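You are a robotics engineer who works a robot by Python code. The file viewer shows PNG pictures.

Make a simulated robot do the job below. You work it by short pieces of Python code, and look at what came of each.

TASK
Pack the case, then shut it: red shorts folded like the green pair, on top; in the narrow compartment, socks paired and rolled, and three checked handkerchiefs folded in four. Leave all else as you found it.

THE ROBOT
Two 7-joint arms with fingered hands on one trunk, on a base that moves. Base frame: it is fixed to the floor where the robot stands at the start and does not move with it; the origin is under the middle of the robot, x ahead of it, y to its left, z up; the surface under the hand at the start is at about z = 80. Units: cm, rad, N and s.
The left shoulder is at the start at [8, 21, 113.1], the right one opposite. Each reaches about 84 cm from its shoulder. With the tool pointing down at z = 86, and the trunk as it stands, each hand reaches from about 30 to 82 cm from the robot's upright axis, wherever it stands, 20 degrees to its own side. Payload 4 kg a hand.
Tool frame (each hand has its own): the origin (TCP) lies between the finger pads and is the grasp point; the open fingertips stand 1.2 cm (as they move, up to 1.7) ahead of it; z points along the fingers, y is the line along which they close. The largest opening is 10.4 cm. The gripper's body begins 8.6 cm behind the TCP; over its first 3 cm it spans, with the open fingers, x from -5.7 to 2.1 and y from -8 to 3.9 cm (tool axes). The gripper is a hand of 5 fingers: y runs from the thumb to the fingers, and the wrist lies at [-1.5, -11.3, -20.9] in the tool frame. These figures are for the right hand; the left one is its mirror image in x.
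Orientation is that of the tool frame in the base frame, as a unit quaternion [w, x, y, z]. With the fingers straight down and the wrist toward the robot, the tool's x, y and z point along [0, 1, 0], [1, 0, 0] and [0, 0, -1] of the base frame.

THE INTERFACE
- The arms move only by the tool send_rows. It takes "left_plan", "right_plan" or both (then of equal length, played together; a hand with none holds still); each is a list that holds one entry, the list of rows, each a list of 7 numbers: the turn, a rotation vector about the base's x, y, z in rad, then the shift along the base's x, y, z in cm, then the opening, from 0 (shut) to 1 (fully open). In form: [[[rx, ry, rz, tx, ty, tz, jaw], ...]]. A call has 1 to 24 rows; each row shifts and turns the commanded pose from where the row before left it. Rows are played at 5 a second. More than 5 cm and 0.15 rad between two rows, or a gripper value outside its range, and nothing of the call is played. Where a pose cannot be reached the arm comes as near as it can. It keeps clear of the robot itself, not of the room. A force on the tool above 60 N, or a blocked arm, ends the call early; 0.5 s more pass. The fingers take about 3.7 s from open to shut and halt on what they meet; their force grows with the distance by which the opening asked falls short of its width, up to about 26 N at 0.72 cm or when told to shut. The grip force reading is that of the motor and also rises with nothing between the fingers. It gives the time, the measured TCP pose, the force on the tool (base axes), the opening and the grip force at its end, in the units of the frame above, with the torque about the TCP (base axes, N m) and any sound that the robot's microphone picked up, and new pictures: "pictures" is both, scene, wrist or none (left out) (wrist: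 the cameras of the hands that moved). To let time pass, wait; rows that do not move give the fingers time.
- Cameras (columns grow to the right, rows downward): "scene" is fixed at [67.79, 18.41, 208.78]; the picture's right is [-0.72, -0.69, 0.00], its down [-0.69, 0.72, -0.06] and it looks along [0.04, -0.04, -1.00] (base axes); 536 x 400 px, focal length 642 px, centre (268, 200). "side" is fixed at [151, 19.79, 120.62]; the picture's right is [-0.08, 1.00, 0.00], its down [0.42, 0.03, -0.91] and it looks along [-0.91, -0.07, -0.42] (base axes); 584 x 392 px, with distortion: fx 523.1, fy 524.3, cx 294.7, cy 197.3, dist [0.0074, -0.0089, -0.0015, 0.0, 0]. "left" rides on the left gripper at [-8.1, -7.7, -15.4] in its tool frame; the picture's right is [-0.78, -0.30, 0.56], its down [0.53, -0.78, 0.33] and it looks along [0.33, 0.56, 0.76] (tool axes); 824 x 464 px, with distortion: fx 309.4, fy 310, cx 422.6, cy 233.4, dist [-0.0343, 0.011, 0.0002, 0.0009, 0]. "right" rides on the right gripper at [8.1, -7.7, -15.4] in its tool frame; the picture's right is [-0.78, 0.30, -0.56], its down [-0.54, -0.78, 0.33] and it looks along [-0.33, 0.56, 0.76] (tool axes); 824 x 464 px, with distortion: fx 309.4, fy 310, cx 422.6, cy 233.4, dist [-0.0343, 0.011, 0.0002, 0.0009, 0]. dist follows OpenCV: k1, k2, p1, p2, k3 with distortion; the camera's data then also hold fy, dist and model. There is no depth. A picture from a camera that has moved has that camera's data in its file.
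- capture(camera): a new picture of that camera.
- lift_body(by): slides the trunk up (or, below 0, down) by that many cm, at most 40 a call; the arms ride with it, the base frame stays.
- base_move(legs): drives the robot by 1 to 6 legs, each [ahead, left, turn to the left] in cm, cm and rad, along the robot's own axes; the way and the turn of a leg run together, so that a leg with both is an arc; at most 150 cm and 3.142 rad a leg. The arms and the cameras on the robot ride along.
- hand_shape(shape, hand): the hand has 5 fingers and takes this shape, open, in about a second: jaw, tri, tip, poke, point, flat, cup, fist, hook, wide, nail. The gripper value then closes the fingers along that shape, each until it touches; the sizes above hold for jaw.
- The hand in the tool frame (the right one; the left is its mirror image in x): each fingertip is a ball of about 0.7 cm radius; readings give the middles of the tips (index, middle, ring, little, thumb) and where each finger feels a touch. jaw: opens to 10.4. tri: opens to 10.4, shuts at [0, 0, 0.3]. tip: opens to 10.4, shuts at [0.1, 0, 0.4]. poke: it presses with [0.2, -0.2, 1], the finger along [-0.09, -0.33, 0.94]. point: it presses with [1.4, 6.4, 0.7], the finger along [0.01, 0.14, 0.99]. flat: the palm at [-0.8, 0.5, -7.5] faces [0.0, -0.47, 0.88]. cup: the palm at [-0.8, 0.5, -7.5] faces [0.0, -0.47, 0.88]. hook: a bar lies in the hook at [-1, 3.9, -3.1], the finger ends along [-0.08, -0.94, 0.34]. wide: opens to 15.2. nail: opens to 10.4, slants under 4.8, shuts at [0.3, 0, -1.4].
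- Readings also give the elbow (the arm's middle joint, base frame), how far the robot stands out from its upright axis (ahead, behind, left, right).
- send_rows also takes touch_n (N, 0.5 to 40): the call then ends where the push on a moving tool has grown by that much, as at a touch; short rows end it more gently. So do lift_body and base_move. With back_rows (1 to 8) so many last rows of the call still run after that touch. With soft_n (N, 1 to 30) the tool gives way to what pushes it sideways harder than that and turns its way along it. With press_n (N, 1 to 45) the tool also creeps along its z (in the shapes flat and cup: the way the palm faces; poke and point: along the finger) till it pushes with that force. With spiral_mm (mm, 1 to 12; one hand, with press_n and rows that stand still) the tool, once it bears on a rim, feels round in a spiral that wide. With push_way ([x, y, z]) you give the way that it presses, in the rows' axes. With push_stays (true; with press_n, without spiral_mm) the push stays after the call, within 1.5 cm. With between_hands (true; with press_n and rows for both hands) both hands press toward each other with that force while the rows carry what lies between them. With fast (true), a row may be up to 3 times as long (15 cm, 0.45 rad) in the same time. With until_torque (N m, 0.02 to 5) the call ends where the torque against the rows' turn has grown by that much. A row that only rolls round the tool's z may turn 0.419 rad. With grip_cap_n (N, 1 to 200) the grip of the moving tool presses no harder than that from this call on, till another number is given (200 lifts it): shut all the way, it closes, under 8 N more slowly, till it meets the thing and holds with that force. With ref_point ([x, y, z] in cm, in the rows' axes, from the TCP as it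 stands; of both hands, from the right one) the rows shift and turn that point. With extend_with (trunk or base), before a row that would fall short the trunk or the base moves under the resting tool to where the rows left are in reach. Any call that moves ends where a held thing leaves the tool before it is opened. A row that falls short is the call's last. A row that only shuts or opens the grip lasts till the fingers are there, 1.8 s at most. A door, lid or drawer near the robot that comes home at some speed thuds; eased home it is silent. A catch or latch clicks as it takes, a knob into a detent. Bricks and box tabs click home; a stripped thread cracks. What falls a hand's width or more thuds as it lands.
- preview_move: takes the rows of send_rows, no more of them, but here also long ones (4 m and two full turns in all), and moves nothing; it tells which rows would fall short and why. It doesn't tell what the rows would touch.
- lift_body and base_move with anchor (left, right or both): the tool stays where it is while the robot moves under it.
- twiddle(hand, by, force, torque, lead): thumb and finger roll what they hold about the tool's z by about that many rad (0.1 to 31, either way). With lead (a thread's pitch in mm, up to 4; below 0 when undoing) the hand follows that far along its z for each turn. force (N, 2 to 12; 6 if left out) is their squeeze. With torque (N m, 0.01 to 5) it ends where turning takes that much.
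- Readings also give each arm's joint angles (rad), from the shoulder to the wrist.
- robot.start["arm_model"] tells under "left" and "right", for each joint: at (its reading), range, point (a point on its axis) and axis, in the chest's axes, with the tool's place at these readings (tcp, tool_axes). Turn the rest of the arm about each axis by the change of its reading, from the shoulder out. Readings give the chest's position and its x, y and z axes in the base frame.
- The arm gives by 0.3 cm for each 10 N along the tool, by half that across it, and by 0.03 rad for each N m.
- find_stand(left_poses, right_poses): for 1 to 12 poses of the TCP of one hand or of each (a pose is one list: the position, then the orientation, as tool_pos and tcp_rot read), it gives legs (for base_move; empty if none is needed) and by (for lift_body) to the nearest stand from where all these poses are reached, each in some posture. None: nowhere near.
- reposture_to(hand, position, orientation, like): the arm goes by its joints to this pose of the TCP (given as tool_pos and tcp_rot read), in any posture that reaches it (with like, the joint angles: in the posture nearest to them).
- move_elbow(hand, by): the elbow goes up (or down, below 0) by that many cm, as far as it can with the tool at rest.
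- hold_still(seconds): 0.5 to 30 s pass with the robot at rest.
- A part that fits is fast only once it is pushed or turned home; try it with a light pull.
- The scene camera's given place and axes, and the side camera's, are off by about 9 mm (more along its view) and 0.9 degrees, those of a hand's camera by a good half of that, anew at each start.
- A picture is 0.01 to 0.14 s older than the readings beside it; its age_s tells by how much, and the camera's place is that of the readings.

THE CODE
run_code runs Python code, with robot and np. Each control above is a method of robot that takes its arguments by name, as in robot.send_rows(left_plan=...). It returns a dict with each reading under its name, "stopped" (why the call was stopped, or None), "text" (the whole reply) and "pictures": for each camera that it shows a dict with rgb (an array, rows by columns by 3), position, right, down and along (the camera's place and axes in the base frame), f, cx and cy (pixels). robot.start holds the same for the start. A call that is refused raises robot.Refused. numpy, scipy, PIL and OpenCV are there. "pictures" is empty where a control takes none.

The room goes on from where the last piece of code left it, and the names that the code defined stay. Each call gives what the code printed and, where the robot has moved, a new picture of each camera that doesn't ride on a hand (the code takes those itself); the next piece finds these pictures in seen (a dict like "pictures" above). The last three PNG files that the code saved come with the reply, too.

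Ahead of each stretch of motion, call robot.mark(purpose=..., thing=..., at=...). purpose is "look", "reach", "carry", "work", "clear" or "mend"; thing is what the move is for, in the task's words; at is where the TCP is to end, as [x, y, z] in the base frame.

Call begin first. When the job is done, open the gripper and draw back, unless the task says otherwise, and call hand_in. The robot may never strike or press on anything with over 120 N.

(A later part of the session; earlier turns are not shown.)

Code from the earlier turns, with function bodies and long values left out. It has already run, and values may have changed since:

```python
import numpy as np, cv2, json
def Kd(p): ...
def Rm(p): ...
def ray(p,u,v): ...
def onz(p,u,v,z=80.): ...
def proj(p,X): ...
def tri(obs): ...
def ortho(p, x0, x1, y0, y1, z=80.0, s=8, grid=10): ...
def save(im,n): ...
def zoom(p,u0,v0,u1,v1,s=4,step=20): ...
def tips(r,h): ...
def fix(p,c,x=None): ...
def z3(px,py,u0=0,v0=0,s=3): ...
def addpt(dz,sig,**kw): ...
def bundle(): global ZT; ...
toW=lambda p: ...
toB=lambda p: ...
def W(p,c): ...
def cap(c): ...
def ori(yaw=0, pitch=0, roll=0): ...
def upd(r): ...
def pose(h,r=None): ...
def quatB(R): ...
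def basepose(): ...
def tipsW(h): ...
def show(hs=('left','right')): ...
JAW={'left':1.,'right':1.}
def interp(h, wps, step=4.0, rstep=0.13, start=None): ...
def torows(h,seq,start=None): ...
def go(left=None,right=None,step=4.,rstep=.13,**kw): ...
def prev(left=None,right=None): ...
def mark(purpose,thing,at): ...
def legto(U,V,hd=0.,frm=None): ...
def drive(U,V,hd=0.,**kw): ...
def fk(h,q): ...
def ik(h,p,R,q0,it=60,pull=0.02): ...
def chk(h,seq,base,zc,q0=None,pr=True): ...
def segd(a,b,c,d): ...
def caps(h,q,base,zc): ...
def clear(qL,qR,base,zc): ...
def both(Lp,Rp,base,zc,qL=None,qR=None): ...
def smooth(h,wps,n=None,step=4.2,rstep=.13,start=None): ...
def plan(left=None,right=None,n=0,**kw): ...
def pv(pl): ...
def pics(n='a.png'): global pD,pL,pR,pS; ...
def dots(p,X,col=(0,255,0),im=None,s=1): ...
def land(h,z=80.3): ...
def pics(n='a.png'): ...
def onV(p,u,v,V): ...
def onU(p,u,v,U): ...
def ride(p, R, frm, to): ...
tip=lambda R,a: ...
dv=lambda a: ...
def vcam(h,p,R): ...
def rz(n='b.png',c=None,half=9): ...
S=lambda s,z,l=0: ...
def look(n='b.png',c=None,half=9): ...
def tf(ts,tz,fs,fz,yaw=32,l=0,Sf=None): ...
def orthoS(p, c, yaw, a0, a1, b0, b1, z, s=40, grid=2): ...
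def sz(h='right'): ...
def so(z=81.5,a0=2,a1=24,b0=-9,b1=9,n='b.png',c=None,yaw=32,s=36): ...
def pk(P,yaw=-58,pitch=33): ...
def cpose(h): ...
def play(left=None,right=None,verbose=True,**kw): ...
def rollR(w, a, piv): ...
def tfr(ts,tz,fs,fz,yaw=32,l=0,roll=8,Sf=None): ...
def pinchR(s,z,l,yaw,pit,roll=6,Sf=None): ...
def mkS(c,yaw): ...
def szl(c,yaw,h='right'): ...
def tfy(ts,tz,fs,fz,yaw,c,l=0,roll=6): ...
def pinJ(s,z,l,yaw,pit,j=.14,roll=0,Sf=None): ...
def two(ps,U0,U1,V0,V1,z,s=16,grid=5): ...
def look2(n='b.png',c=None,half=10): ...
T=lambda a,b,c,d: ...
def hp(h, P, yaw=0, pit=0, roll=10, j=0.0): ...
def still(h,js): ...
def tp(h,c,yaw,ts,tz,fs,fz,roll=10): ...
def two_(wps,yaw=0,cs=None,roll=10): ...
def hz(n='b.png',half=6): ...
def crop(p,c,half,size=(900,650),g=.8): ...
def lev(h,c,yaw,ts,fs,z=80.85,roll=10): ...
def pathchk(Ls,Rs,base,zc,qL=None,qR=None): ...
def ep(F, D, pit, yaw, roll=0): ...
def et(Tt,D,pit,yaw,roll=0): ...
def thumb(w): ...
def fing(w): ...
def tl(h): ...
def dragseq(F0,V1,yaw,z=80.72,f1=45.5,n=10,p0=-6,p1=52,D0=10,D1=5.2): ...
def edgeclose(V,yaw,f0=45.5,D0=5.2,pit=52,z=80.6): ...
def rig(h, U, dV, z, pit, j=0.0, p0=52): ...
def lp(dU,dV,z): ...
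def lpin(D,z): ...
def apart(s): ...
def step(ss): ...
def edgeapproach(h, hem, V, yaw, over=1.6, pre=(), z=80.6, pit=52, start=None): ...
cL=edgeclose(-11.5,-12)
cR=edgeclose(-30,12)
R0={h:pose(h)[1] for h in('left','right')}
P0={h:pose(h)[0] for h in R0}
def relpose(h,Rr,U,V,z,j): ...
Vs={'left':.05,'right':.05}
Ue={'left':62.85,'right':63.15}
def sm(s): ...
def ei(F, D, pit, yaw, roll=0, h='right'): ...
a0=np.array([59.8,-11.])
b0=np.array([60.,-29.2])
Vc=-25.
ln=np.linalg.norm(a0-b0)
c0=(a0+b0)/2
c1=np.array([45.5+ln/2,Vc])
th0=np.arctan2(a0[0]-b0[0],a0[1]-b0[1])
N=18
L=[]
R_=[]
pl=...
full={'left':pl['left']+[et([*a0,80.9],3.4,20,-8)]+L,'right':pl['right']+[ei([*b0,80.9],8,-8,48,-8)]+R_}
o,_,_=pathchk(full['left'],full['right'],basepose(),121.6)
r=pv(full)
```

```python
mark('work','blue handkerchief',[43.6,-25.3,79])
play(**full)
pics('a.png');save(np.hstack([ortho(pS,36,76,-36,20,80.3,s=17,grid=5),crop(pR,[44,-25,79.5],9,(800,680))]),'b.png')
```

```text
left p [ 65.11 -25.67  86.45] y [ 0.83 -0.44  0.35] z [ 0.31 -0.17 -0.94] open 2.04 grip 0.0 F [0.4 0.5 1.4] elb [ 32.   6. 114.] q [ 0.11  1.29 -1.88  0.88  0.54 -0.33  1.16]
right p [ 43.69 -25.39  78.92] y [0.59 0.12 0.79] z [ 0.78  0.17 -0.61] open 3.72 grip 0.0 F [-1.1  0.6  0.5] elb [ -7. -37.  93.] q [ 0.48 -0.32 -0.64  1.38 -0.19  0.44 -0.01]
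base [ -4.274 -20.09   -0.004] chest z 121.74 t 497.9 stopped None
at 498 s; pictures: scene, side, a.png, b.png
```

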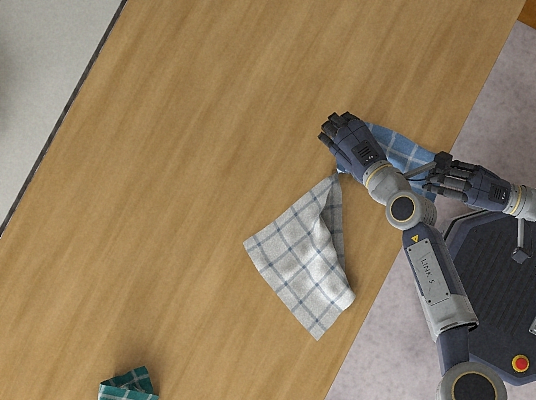

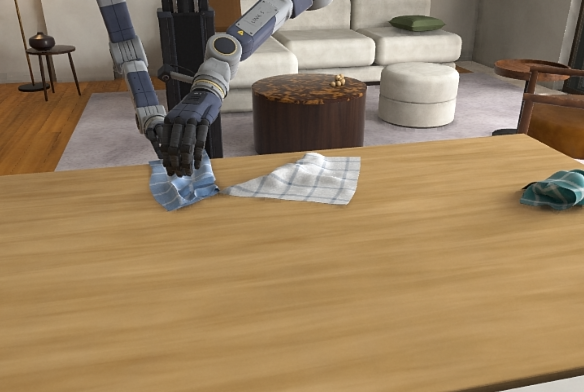

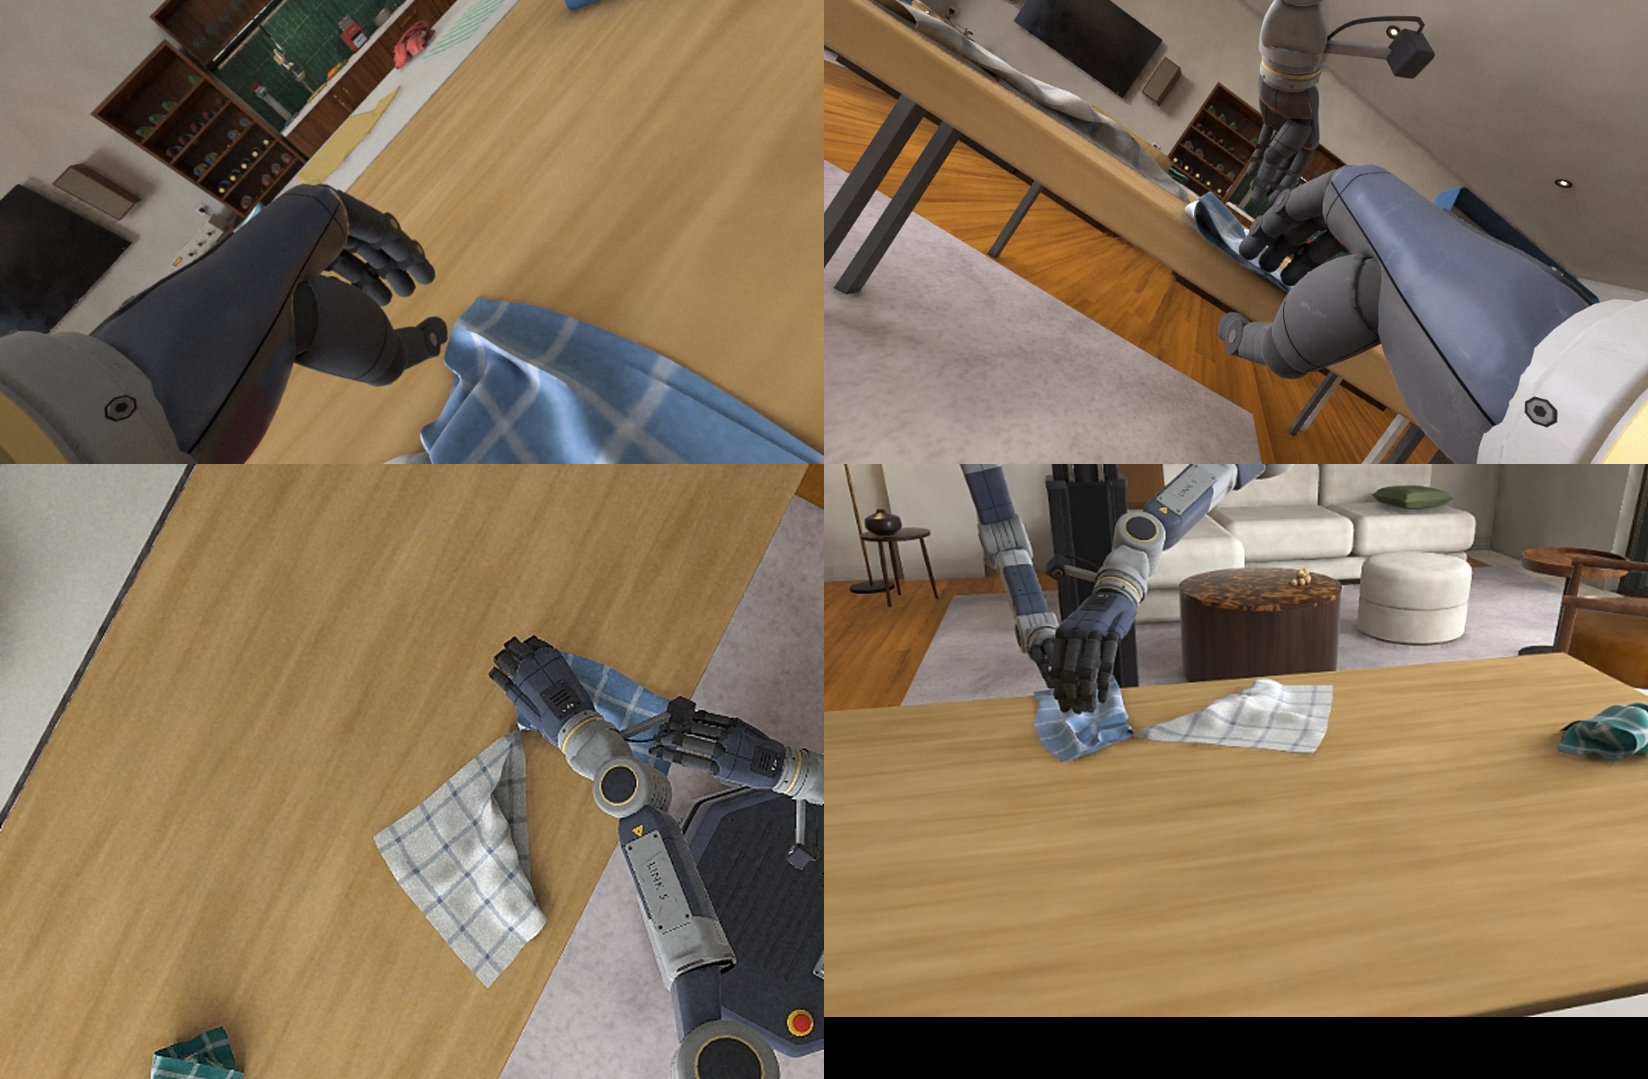

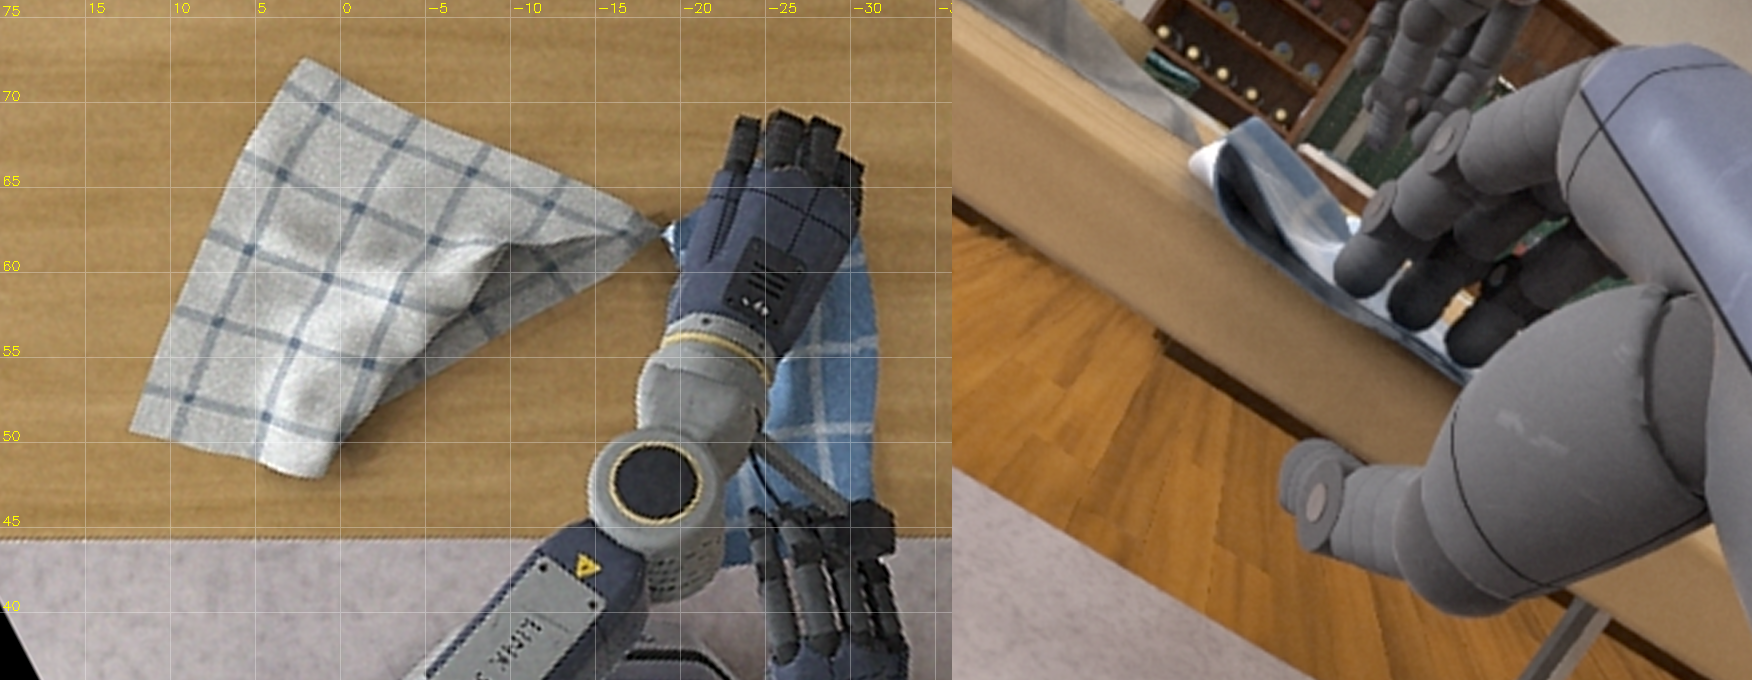

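```python
save(np.hstack([ortho(pL,50,72,-34,-12,80.6,s=32,grid=2),crop(pD,[60,-23,81],11,(950,704))]),'b.png')
```

```text
at 498 s; pictures: b.png
```

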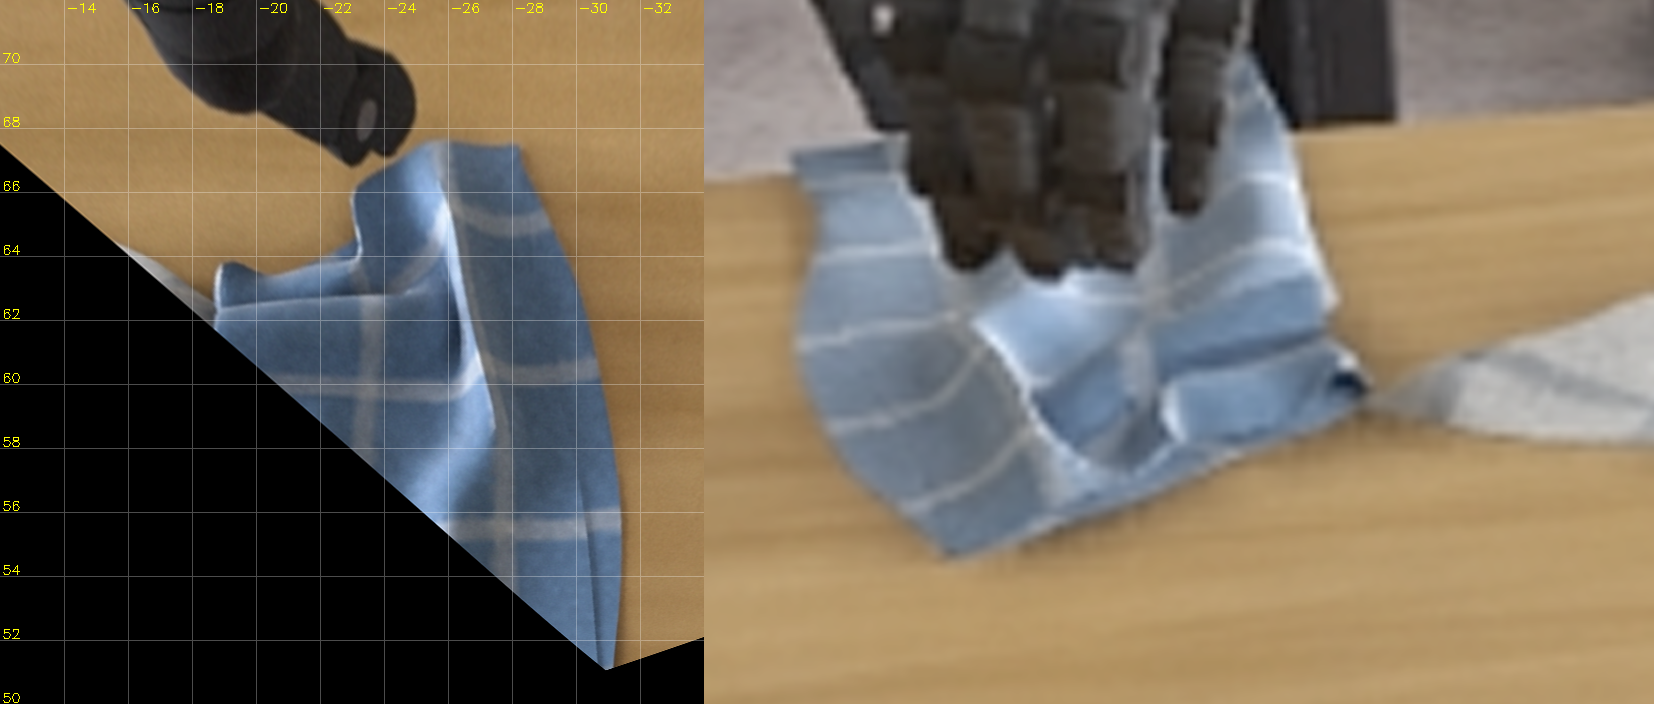

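```python
mark('mend','blue handkerchief',[68,-20,82])
s0=np.array([62.5,-20.2]);s1=np.array([66.9,-19.7])
pl=plan(left=[et([s0[0]+.2,s0[1]-.5,84],3.4,20,-25),et([*s0,81.9],3.4,20,-25)],step=2.5)
L=pl['left']+[et([*s0,z],3.4,20,-25) for z in(81.1,80.7)]+[et([*(s0+(s1-s0)*s),80.7],3.4,20,-25) for s in(.2,.45,.7,.9,1)]+[et([*s1,82],3.4,20,-25),et([s1[0],s1[1]+.5,84.5],3.4,20,-25)]
r=pv({'left':L})
if 'every row' in r['text']:
    play(left=L);pics('a.png')
    save(np.hstack([ortho(pL,50,72,-34,-12,80.6,s=32,grid=2),crop(pD,[60,-23,81],11,(950,704))]),'b.png')
```

```text
12 rows: every row is in reach
left fingertips at the last pose, as now bent (base frame): [[72.7, -0.2, 85.6], [72.9, 1.5, 85.6], [73.1, 3.1, 86.0], [73.1, 4.7, 87.2], [69.5, 0.9, 84.5]]
left p [ 68.3  -19.84  85.34] y [ 0.85 -0.4   0.34] z [ 0.31 -0.14 -0.94] open 2.06 grip 0.1 F [ 0.3  1.7 -0.2] elb [ 33.   6. 115.] q [ 0.14  1.34 -2.04  0.76  0.7  -0.19  1.15]
base [ -4.274 -20.09   -0.004] chest z 121.75 t 500.9 stopped None
at 501 s; pictures: scene, side, a.png, b.png
```

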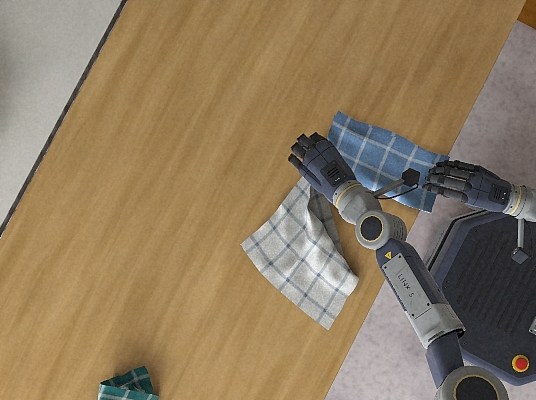

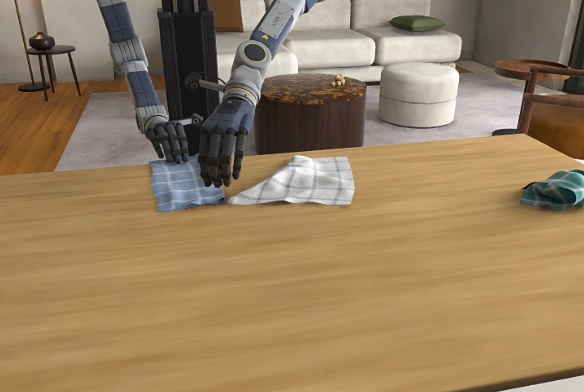

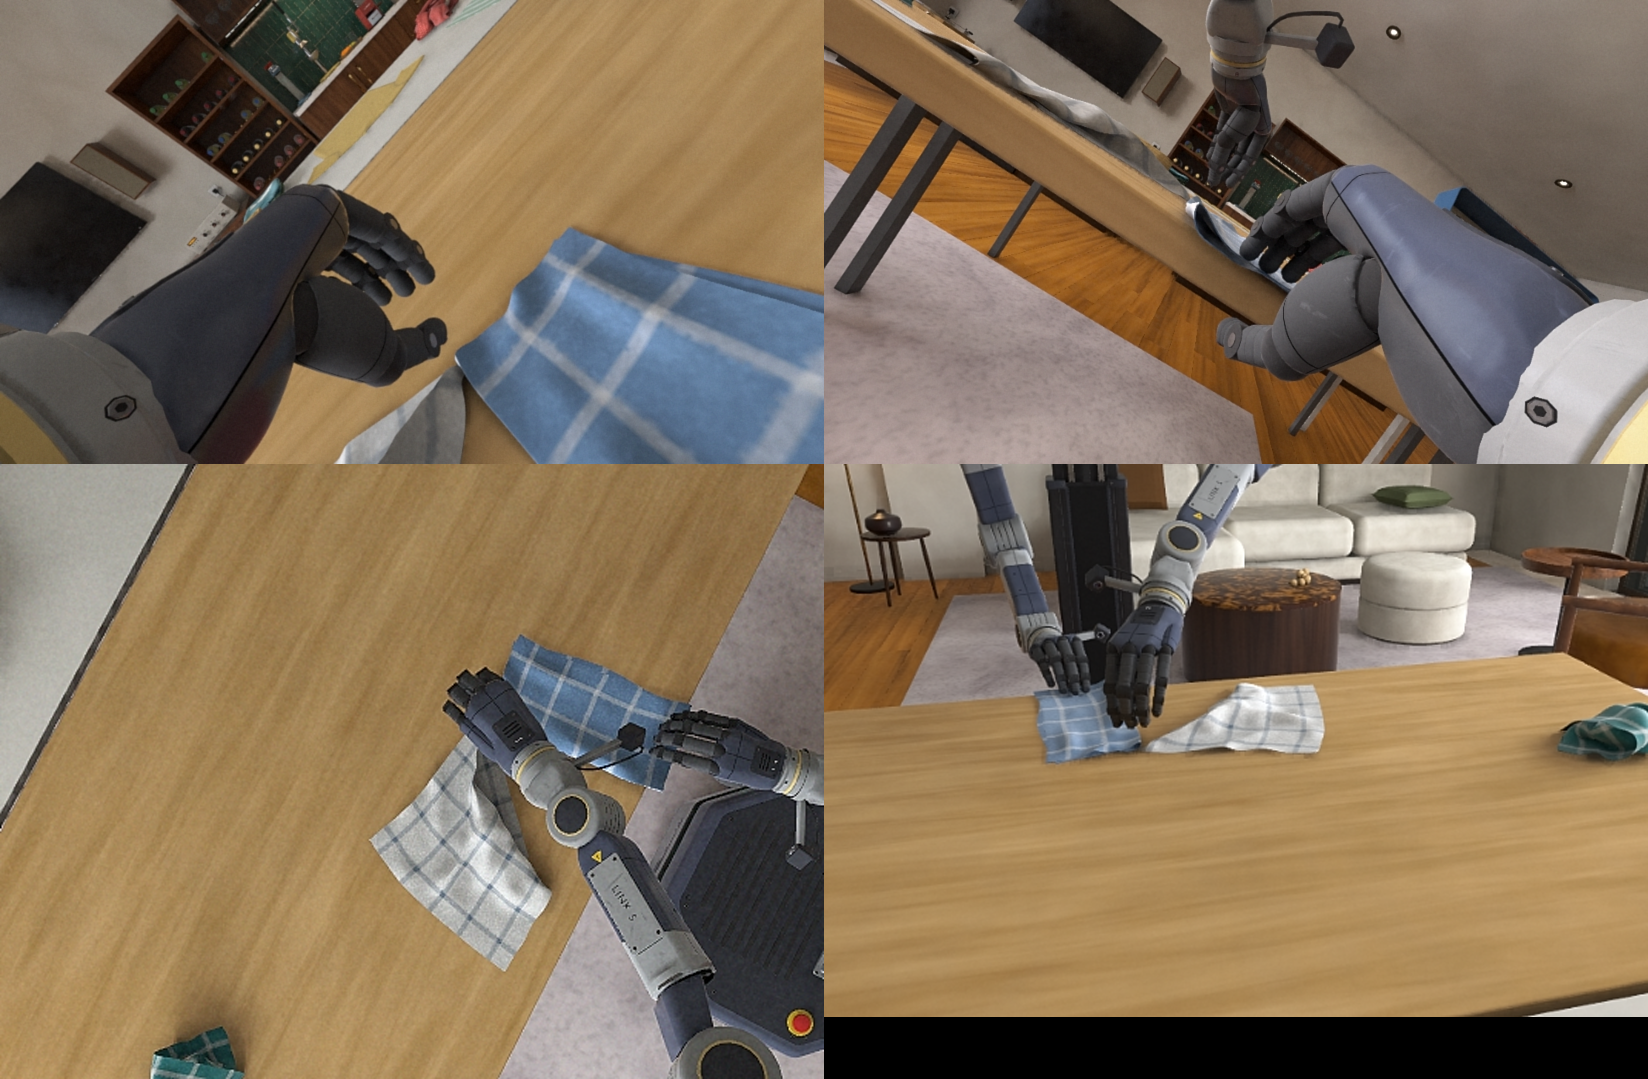

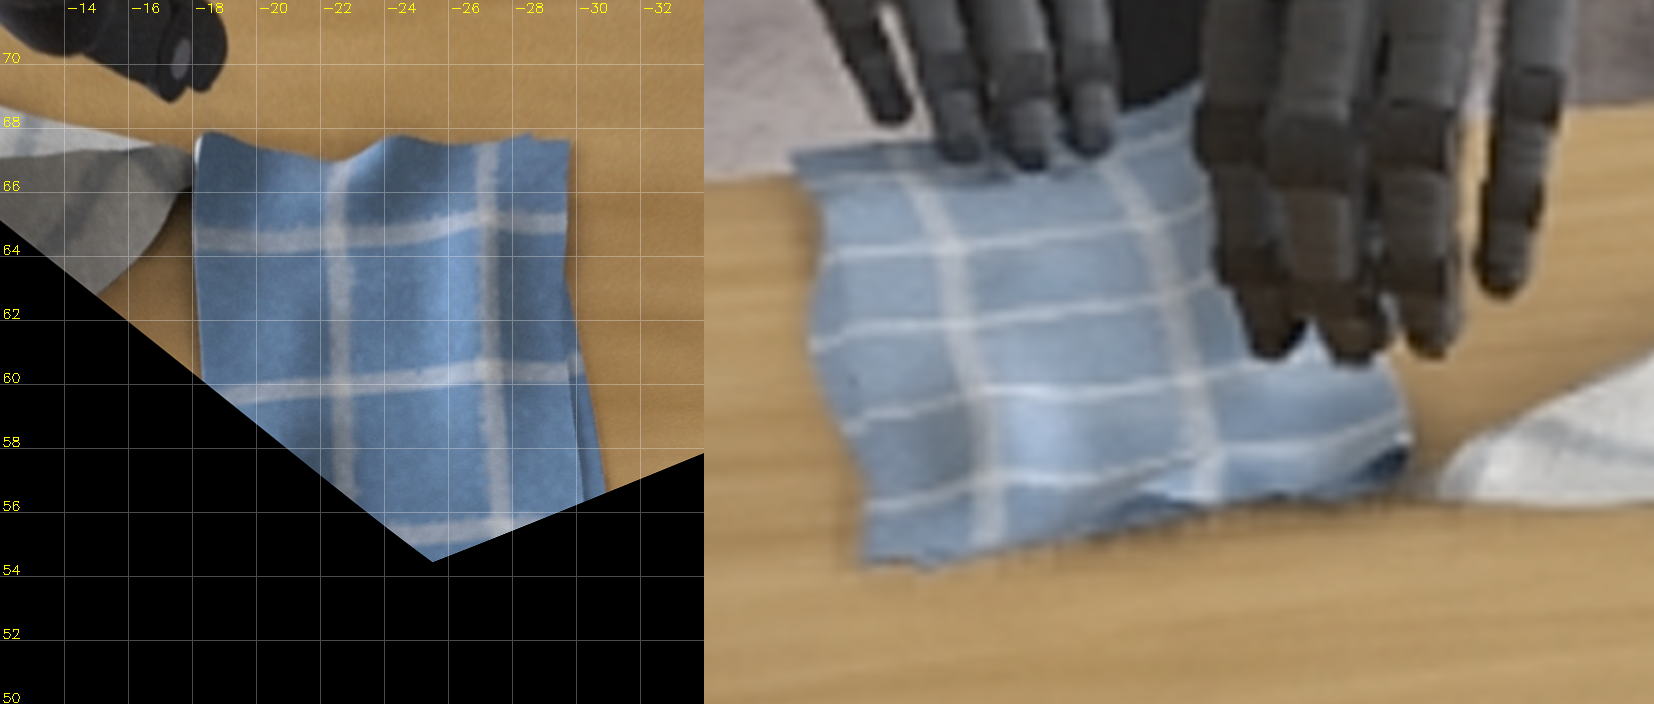

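```python
Vp=fing((*pose('right'),JAW['right']))[1];print(Vp)
mark('reach','blue handkerchief',[43.4,Vp,80.6])
cR=edgeclose(Vp,12,z=80.68)
L=smooth('left',[([66,-13,88.5],ori(-27,14),.2),([60,-2,90],ori(-30,5),.3)],n=len(cR))
play(left=L,right=cR,grip_cap_n=14)
R0['right']=pose('right')[1];P0['right']=pose('right')[0];h='right'
mark('work','blue handkerchief',[60,-24,87])
pl=plan(right=[rig(h,43.9,0,82.5,48),rig(h,47,.3,87,34),rig(h,53.5,.8,89.8,14),rig(h,59.5,1.2,87.5,-3)],step=3)
r=pv(pl)
if 'every row' in r['text']:
    play(**pl);pics('a.png');save(np.hstack([ortho(pS,44,72,-36,-10,80.4,s=24,grid=2),crop(pD,[62,-24,82],12,(900,672))]),'b.png')
```

```text
-24.96788020278511
left p [59.94 -1.93 90.01] y [ 0.86 -0.5   0.09] z [ 0.08 -0.04 -1.  ] open 3.07 grip 0.1 F [0.5 0.4 1.6] elb [ 26.  20. 123.] q [ 0.66  1.59 -2.05  1.21  1.82 -0.39 -0.08]
right p [ 43.41 -25.08  80.87] y [0.6  0.13 0.79] z [ 0.77  0.16 -0.62] open 0.0 grip 14.3 F [0.2 1.4 5.4] elb [ -8. -37.  94.] q [ 0.47 -0.35 -0.63  1.47 -0.22  0.36 -0.  ]
base [ -4.274 -20.09   -0.004] chest z 121.71 t 503.6 stopped None
8 rows: every row is in reach
right fingertips at the last pose, as now bent (base frame): [[64.1, -4.8, 86.8], [64.9, -6.4, 86.4], [65.1, -8.3, 86.7], [65.9, -9.8, 87.8], [63.1, -6.0, 86.9]]
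right p [ 59.53 -23.88  87.43] y [ 0.99  0.13 -0.05] z [-0.07  0.16 -0.98] open 0.0 grip 14.4 F [ 0.3  1.1 -0.5] elb [ 26. -47. 102.] q [ 0.19  0.9  -0.89  1.1   0.53 -1.13  0.53]
base [ -4.274 -20.09   -0.004] chest z 121.65 t 506.2 stopped None
at 506 s; pictures: scene, side, a.png, b.png
```

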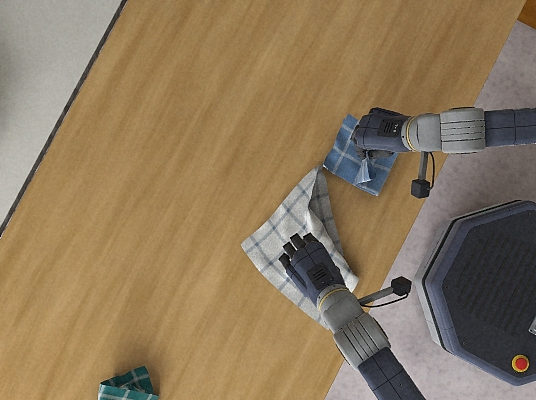

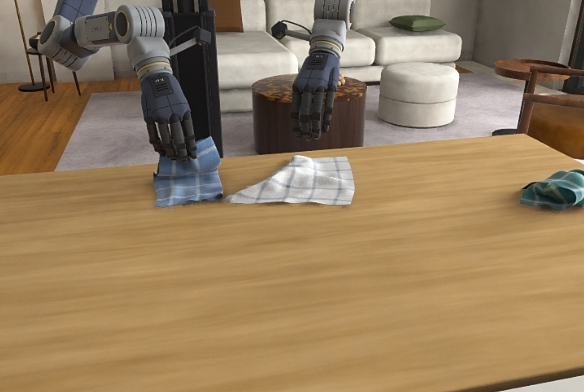

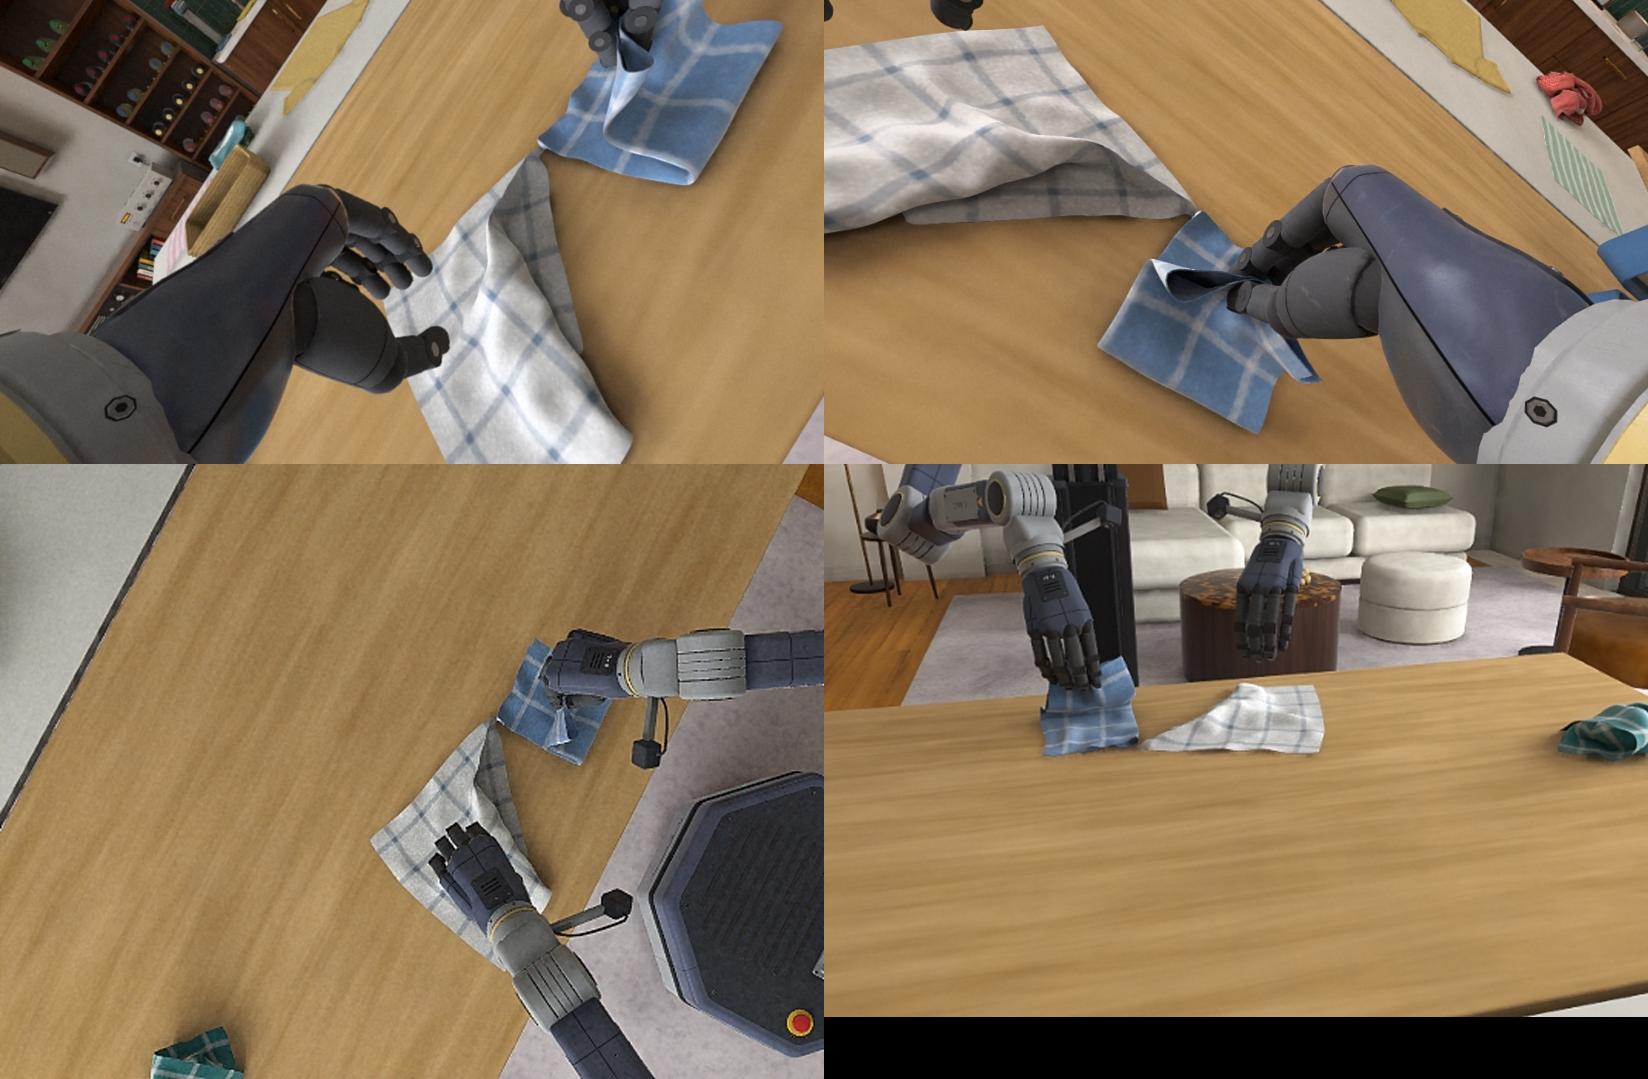

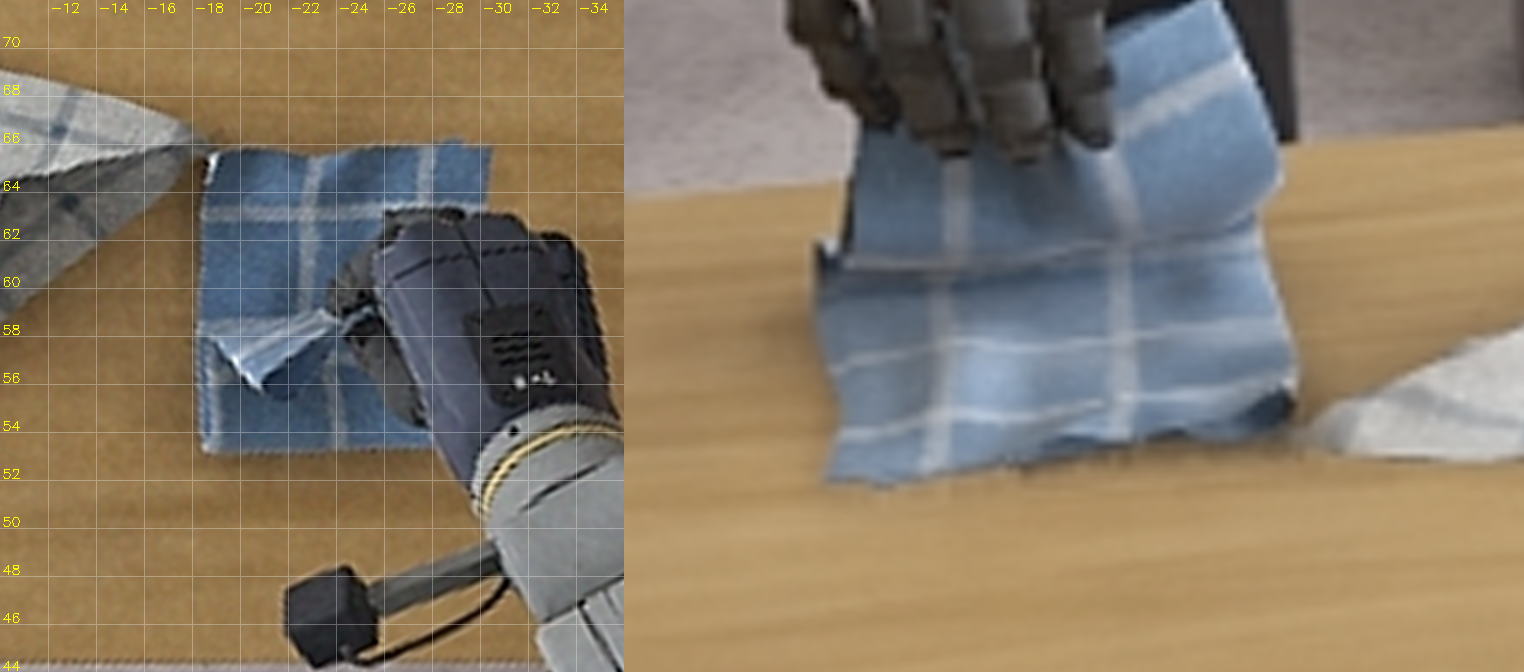

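```python
h='right';Ue_=63.1;dV=1.0
pl=plan(right=[rig(h,Ue_-1.2,dV,85,-14),rig(h,Ue_,dV,82.7,-24)],step=1.8)
rel=[]
for i in range(1,9):
    j=.055*i;D=j*10.4
    rel.append(rig(h,Ue_+D*.42,dV+.06*D,82.7+.14*D,-24+1.5*i,j))
rel+=[rig(h,Ue_+2,dV,z,-8,.46) for z in(85,87)]
print(fing(rel[-3]).round(1),thumb(rel[-3]).round(1),fing(pl['right'][-1]).round(1))
r=pv({'right':pl['right']+rel})
if 'every row' in r['text']:
    play(**pl,verbose=False)
    mark('clear','blue handkerchief',[65,-24,87])
    play(right=rel);pics('a.png');save(np.hstack([two([pR,pL],48,72,-36,-12,80.6,s=24,grid=2),crop(pD,[60,-24,81],11,(700,576))]),'b.png')
```

```text
[ 67.9 -23.3  82.4] [ 62.  -24.1  83.6] [ 63.6 -23.9  82.1]
14 rows: right hand would fall short: row 4 (row 4: joint 4 at its end (1 is at the shoulder); short by 0.4 cm and 0.017 rad; another posture of the arm reaches the last pose; with extend_with the robot looks for a place from which the rows are in reach)
right fingertips at the last pose, as now bent (base frame): [[69.4, -3.4, 86.6], [69.9, -5.1, 86.3], [70.3, -6.9, 86.5], [71.3, -8.3, 87.5], [68.6, -4.5, 86.7]]
at 506 s; pictures: scene, side
```

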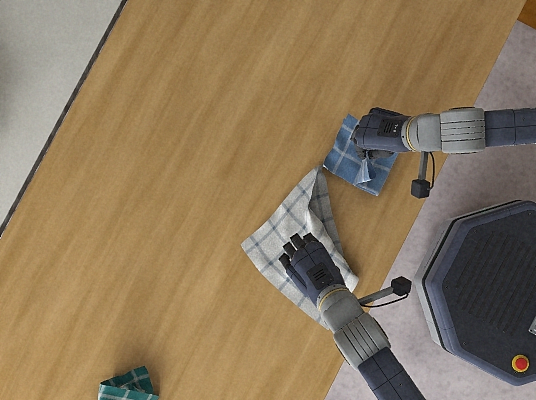

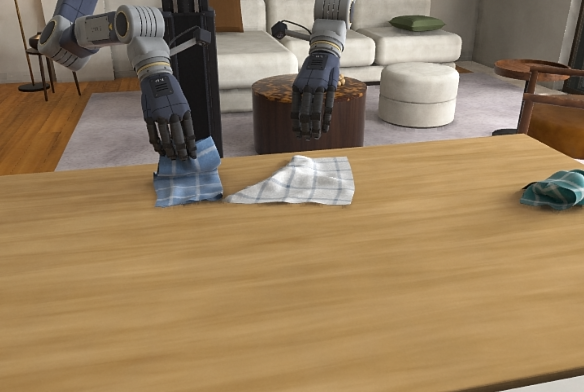

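```python
pl=plan(right=[rig(h,Ue_-1.2,dV,85,-11),rig(h,Ue_,dV,82.6,-19)],step=1.8)
rel=[]
for i in range(1,9):
    j=.055*i;D=j*10.4
    rel.append(rig(h,Ue_+D*.42,dV+.06*D,82.6+.12*D,-19+1.1*i,j))
rel+=[rig(h,Ue_+2,dV,z,-8,.46) for z in(85,87)]
r=pv({'right':pl['right']+rel})
if 'every row' in r['text']:
    play(**pl,verbose=False)
    mark('clear','blue handkerchief',[65,-24,87])
    play(right=rel);pics('a.png');save(np.hstack([two([pR,pL],48,72,-36,-12,80.6,s=24,grid=2),crop(pD,[60,-24,81],11,(700,576))]),'b.png')
```

```text
14 rows: every row is in reach
right fingertips at the last pose, as now bent (base frame): [[69.4, -3.4, 86.6], [69.9, -5.1, 86.3], [70.3, -6.9, 86.5], [71.3, -8.3, 87.5], [68.6, -4.5, 86.7]]
right p [ 65.07 -24.15  87.2 ] y [ 0.98  0.13 -0.12] z [-0.14  0.17 -0.98] open 4.68 grip 0.1 F [ 0.6 -1.9 -2. ] elb [ 30. -44. 107.] q [ 0.04  1.11 -0.83  0.65  0.72 -1.03  0.36]
base [ -4.274 -20.09   -0.004] chest z 121.66 t 510.7 stopped None
at 511 s; pictures: scene, side, a.png, b.png
```

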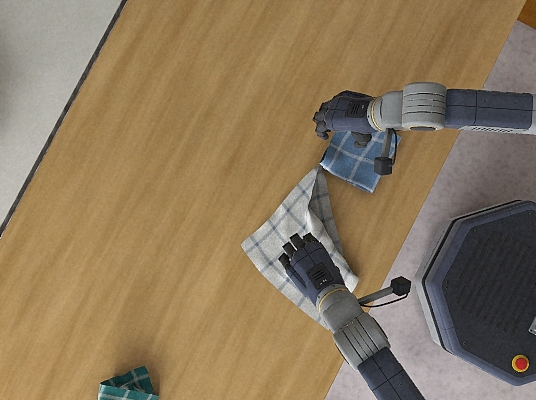

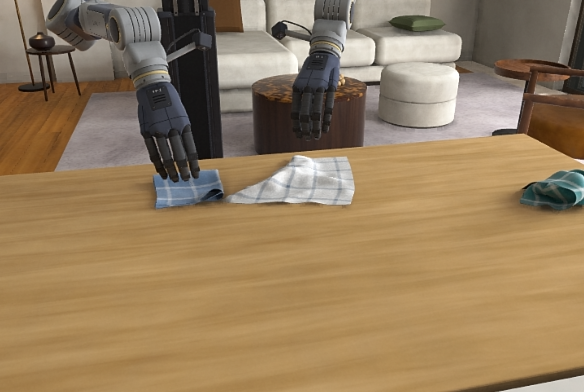

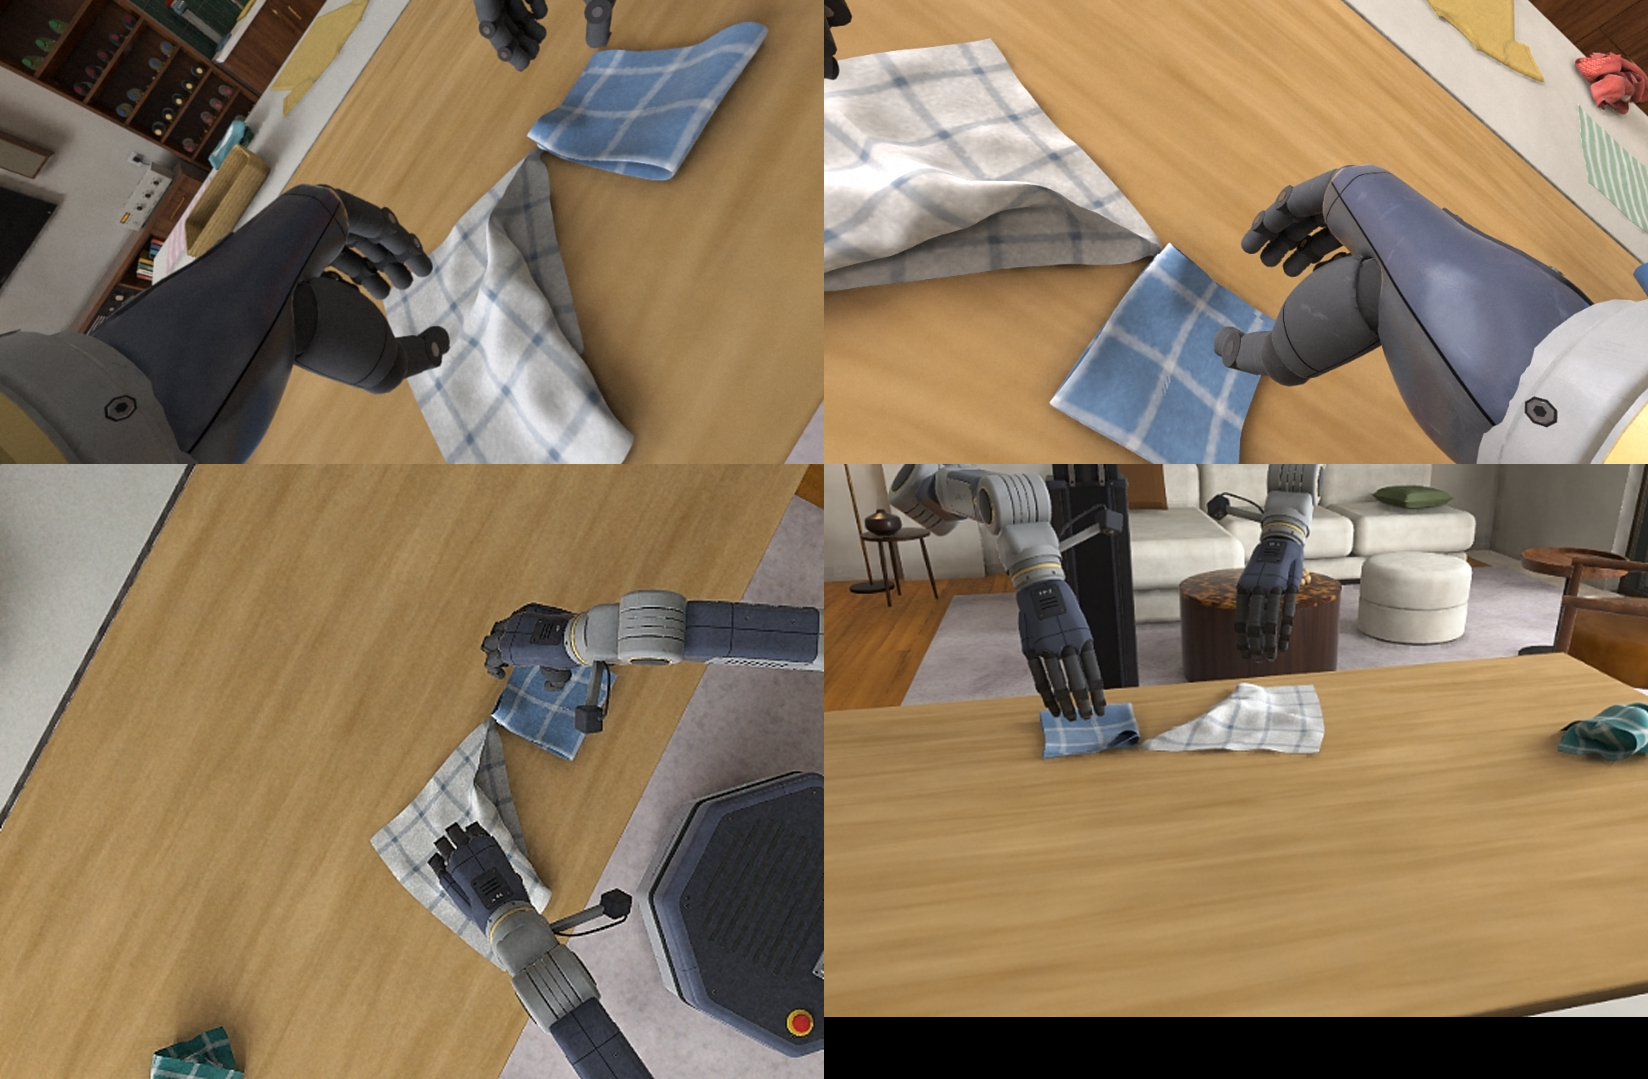

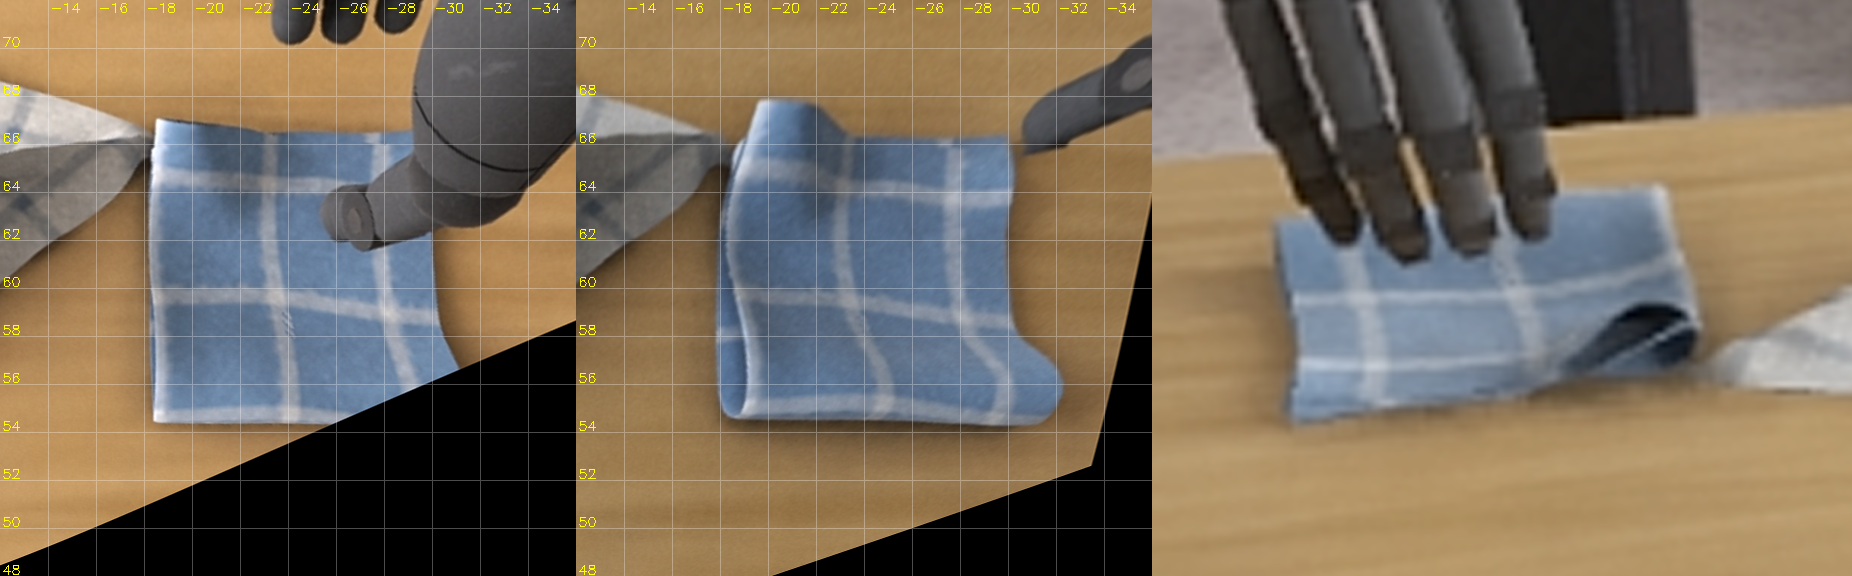

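```python
save(two([pS,pL,pR],42,78,-22,14,80.4,s=16,grid=5),'b.png')
save(np.hstack([crop(pR,[54,-3,81],12),crop(pL,[54,-3,81],12)]),'c.png')
```

```text
at 511 s; pictures: b.png, c.png
```

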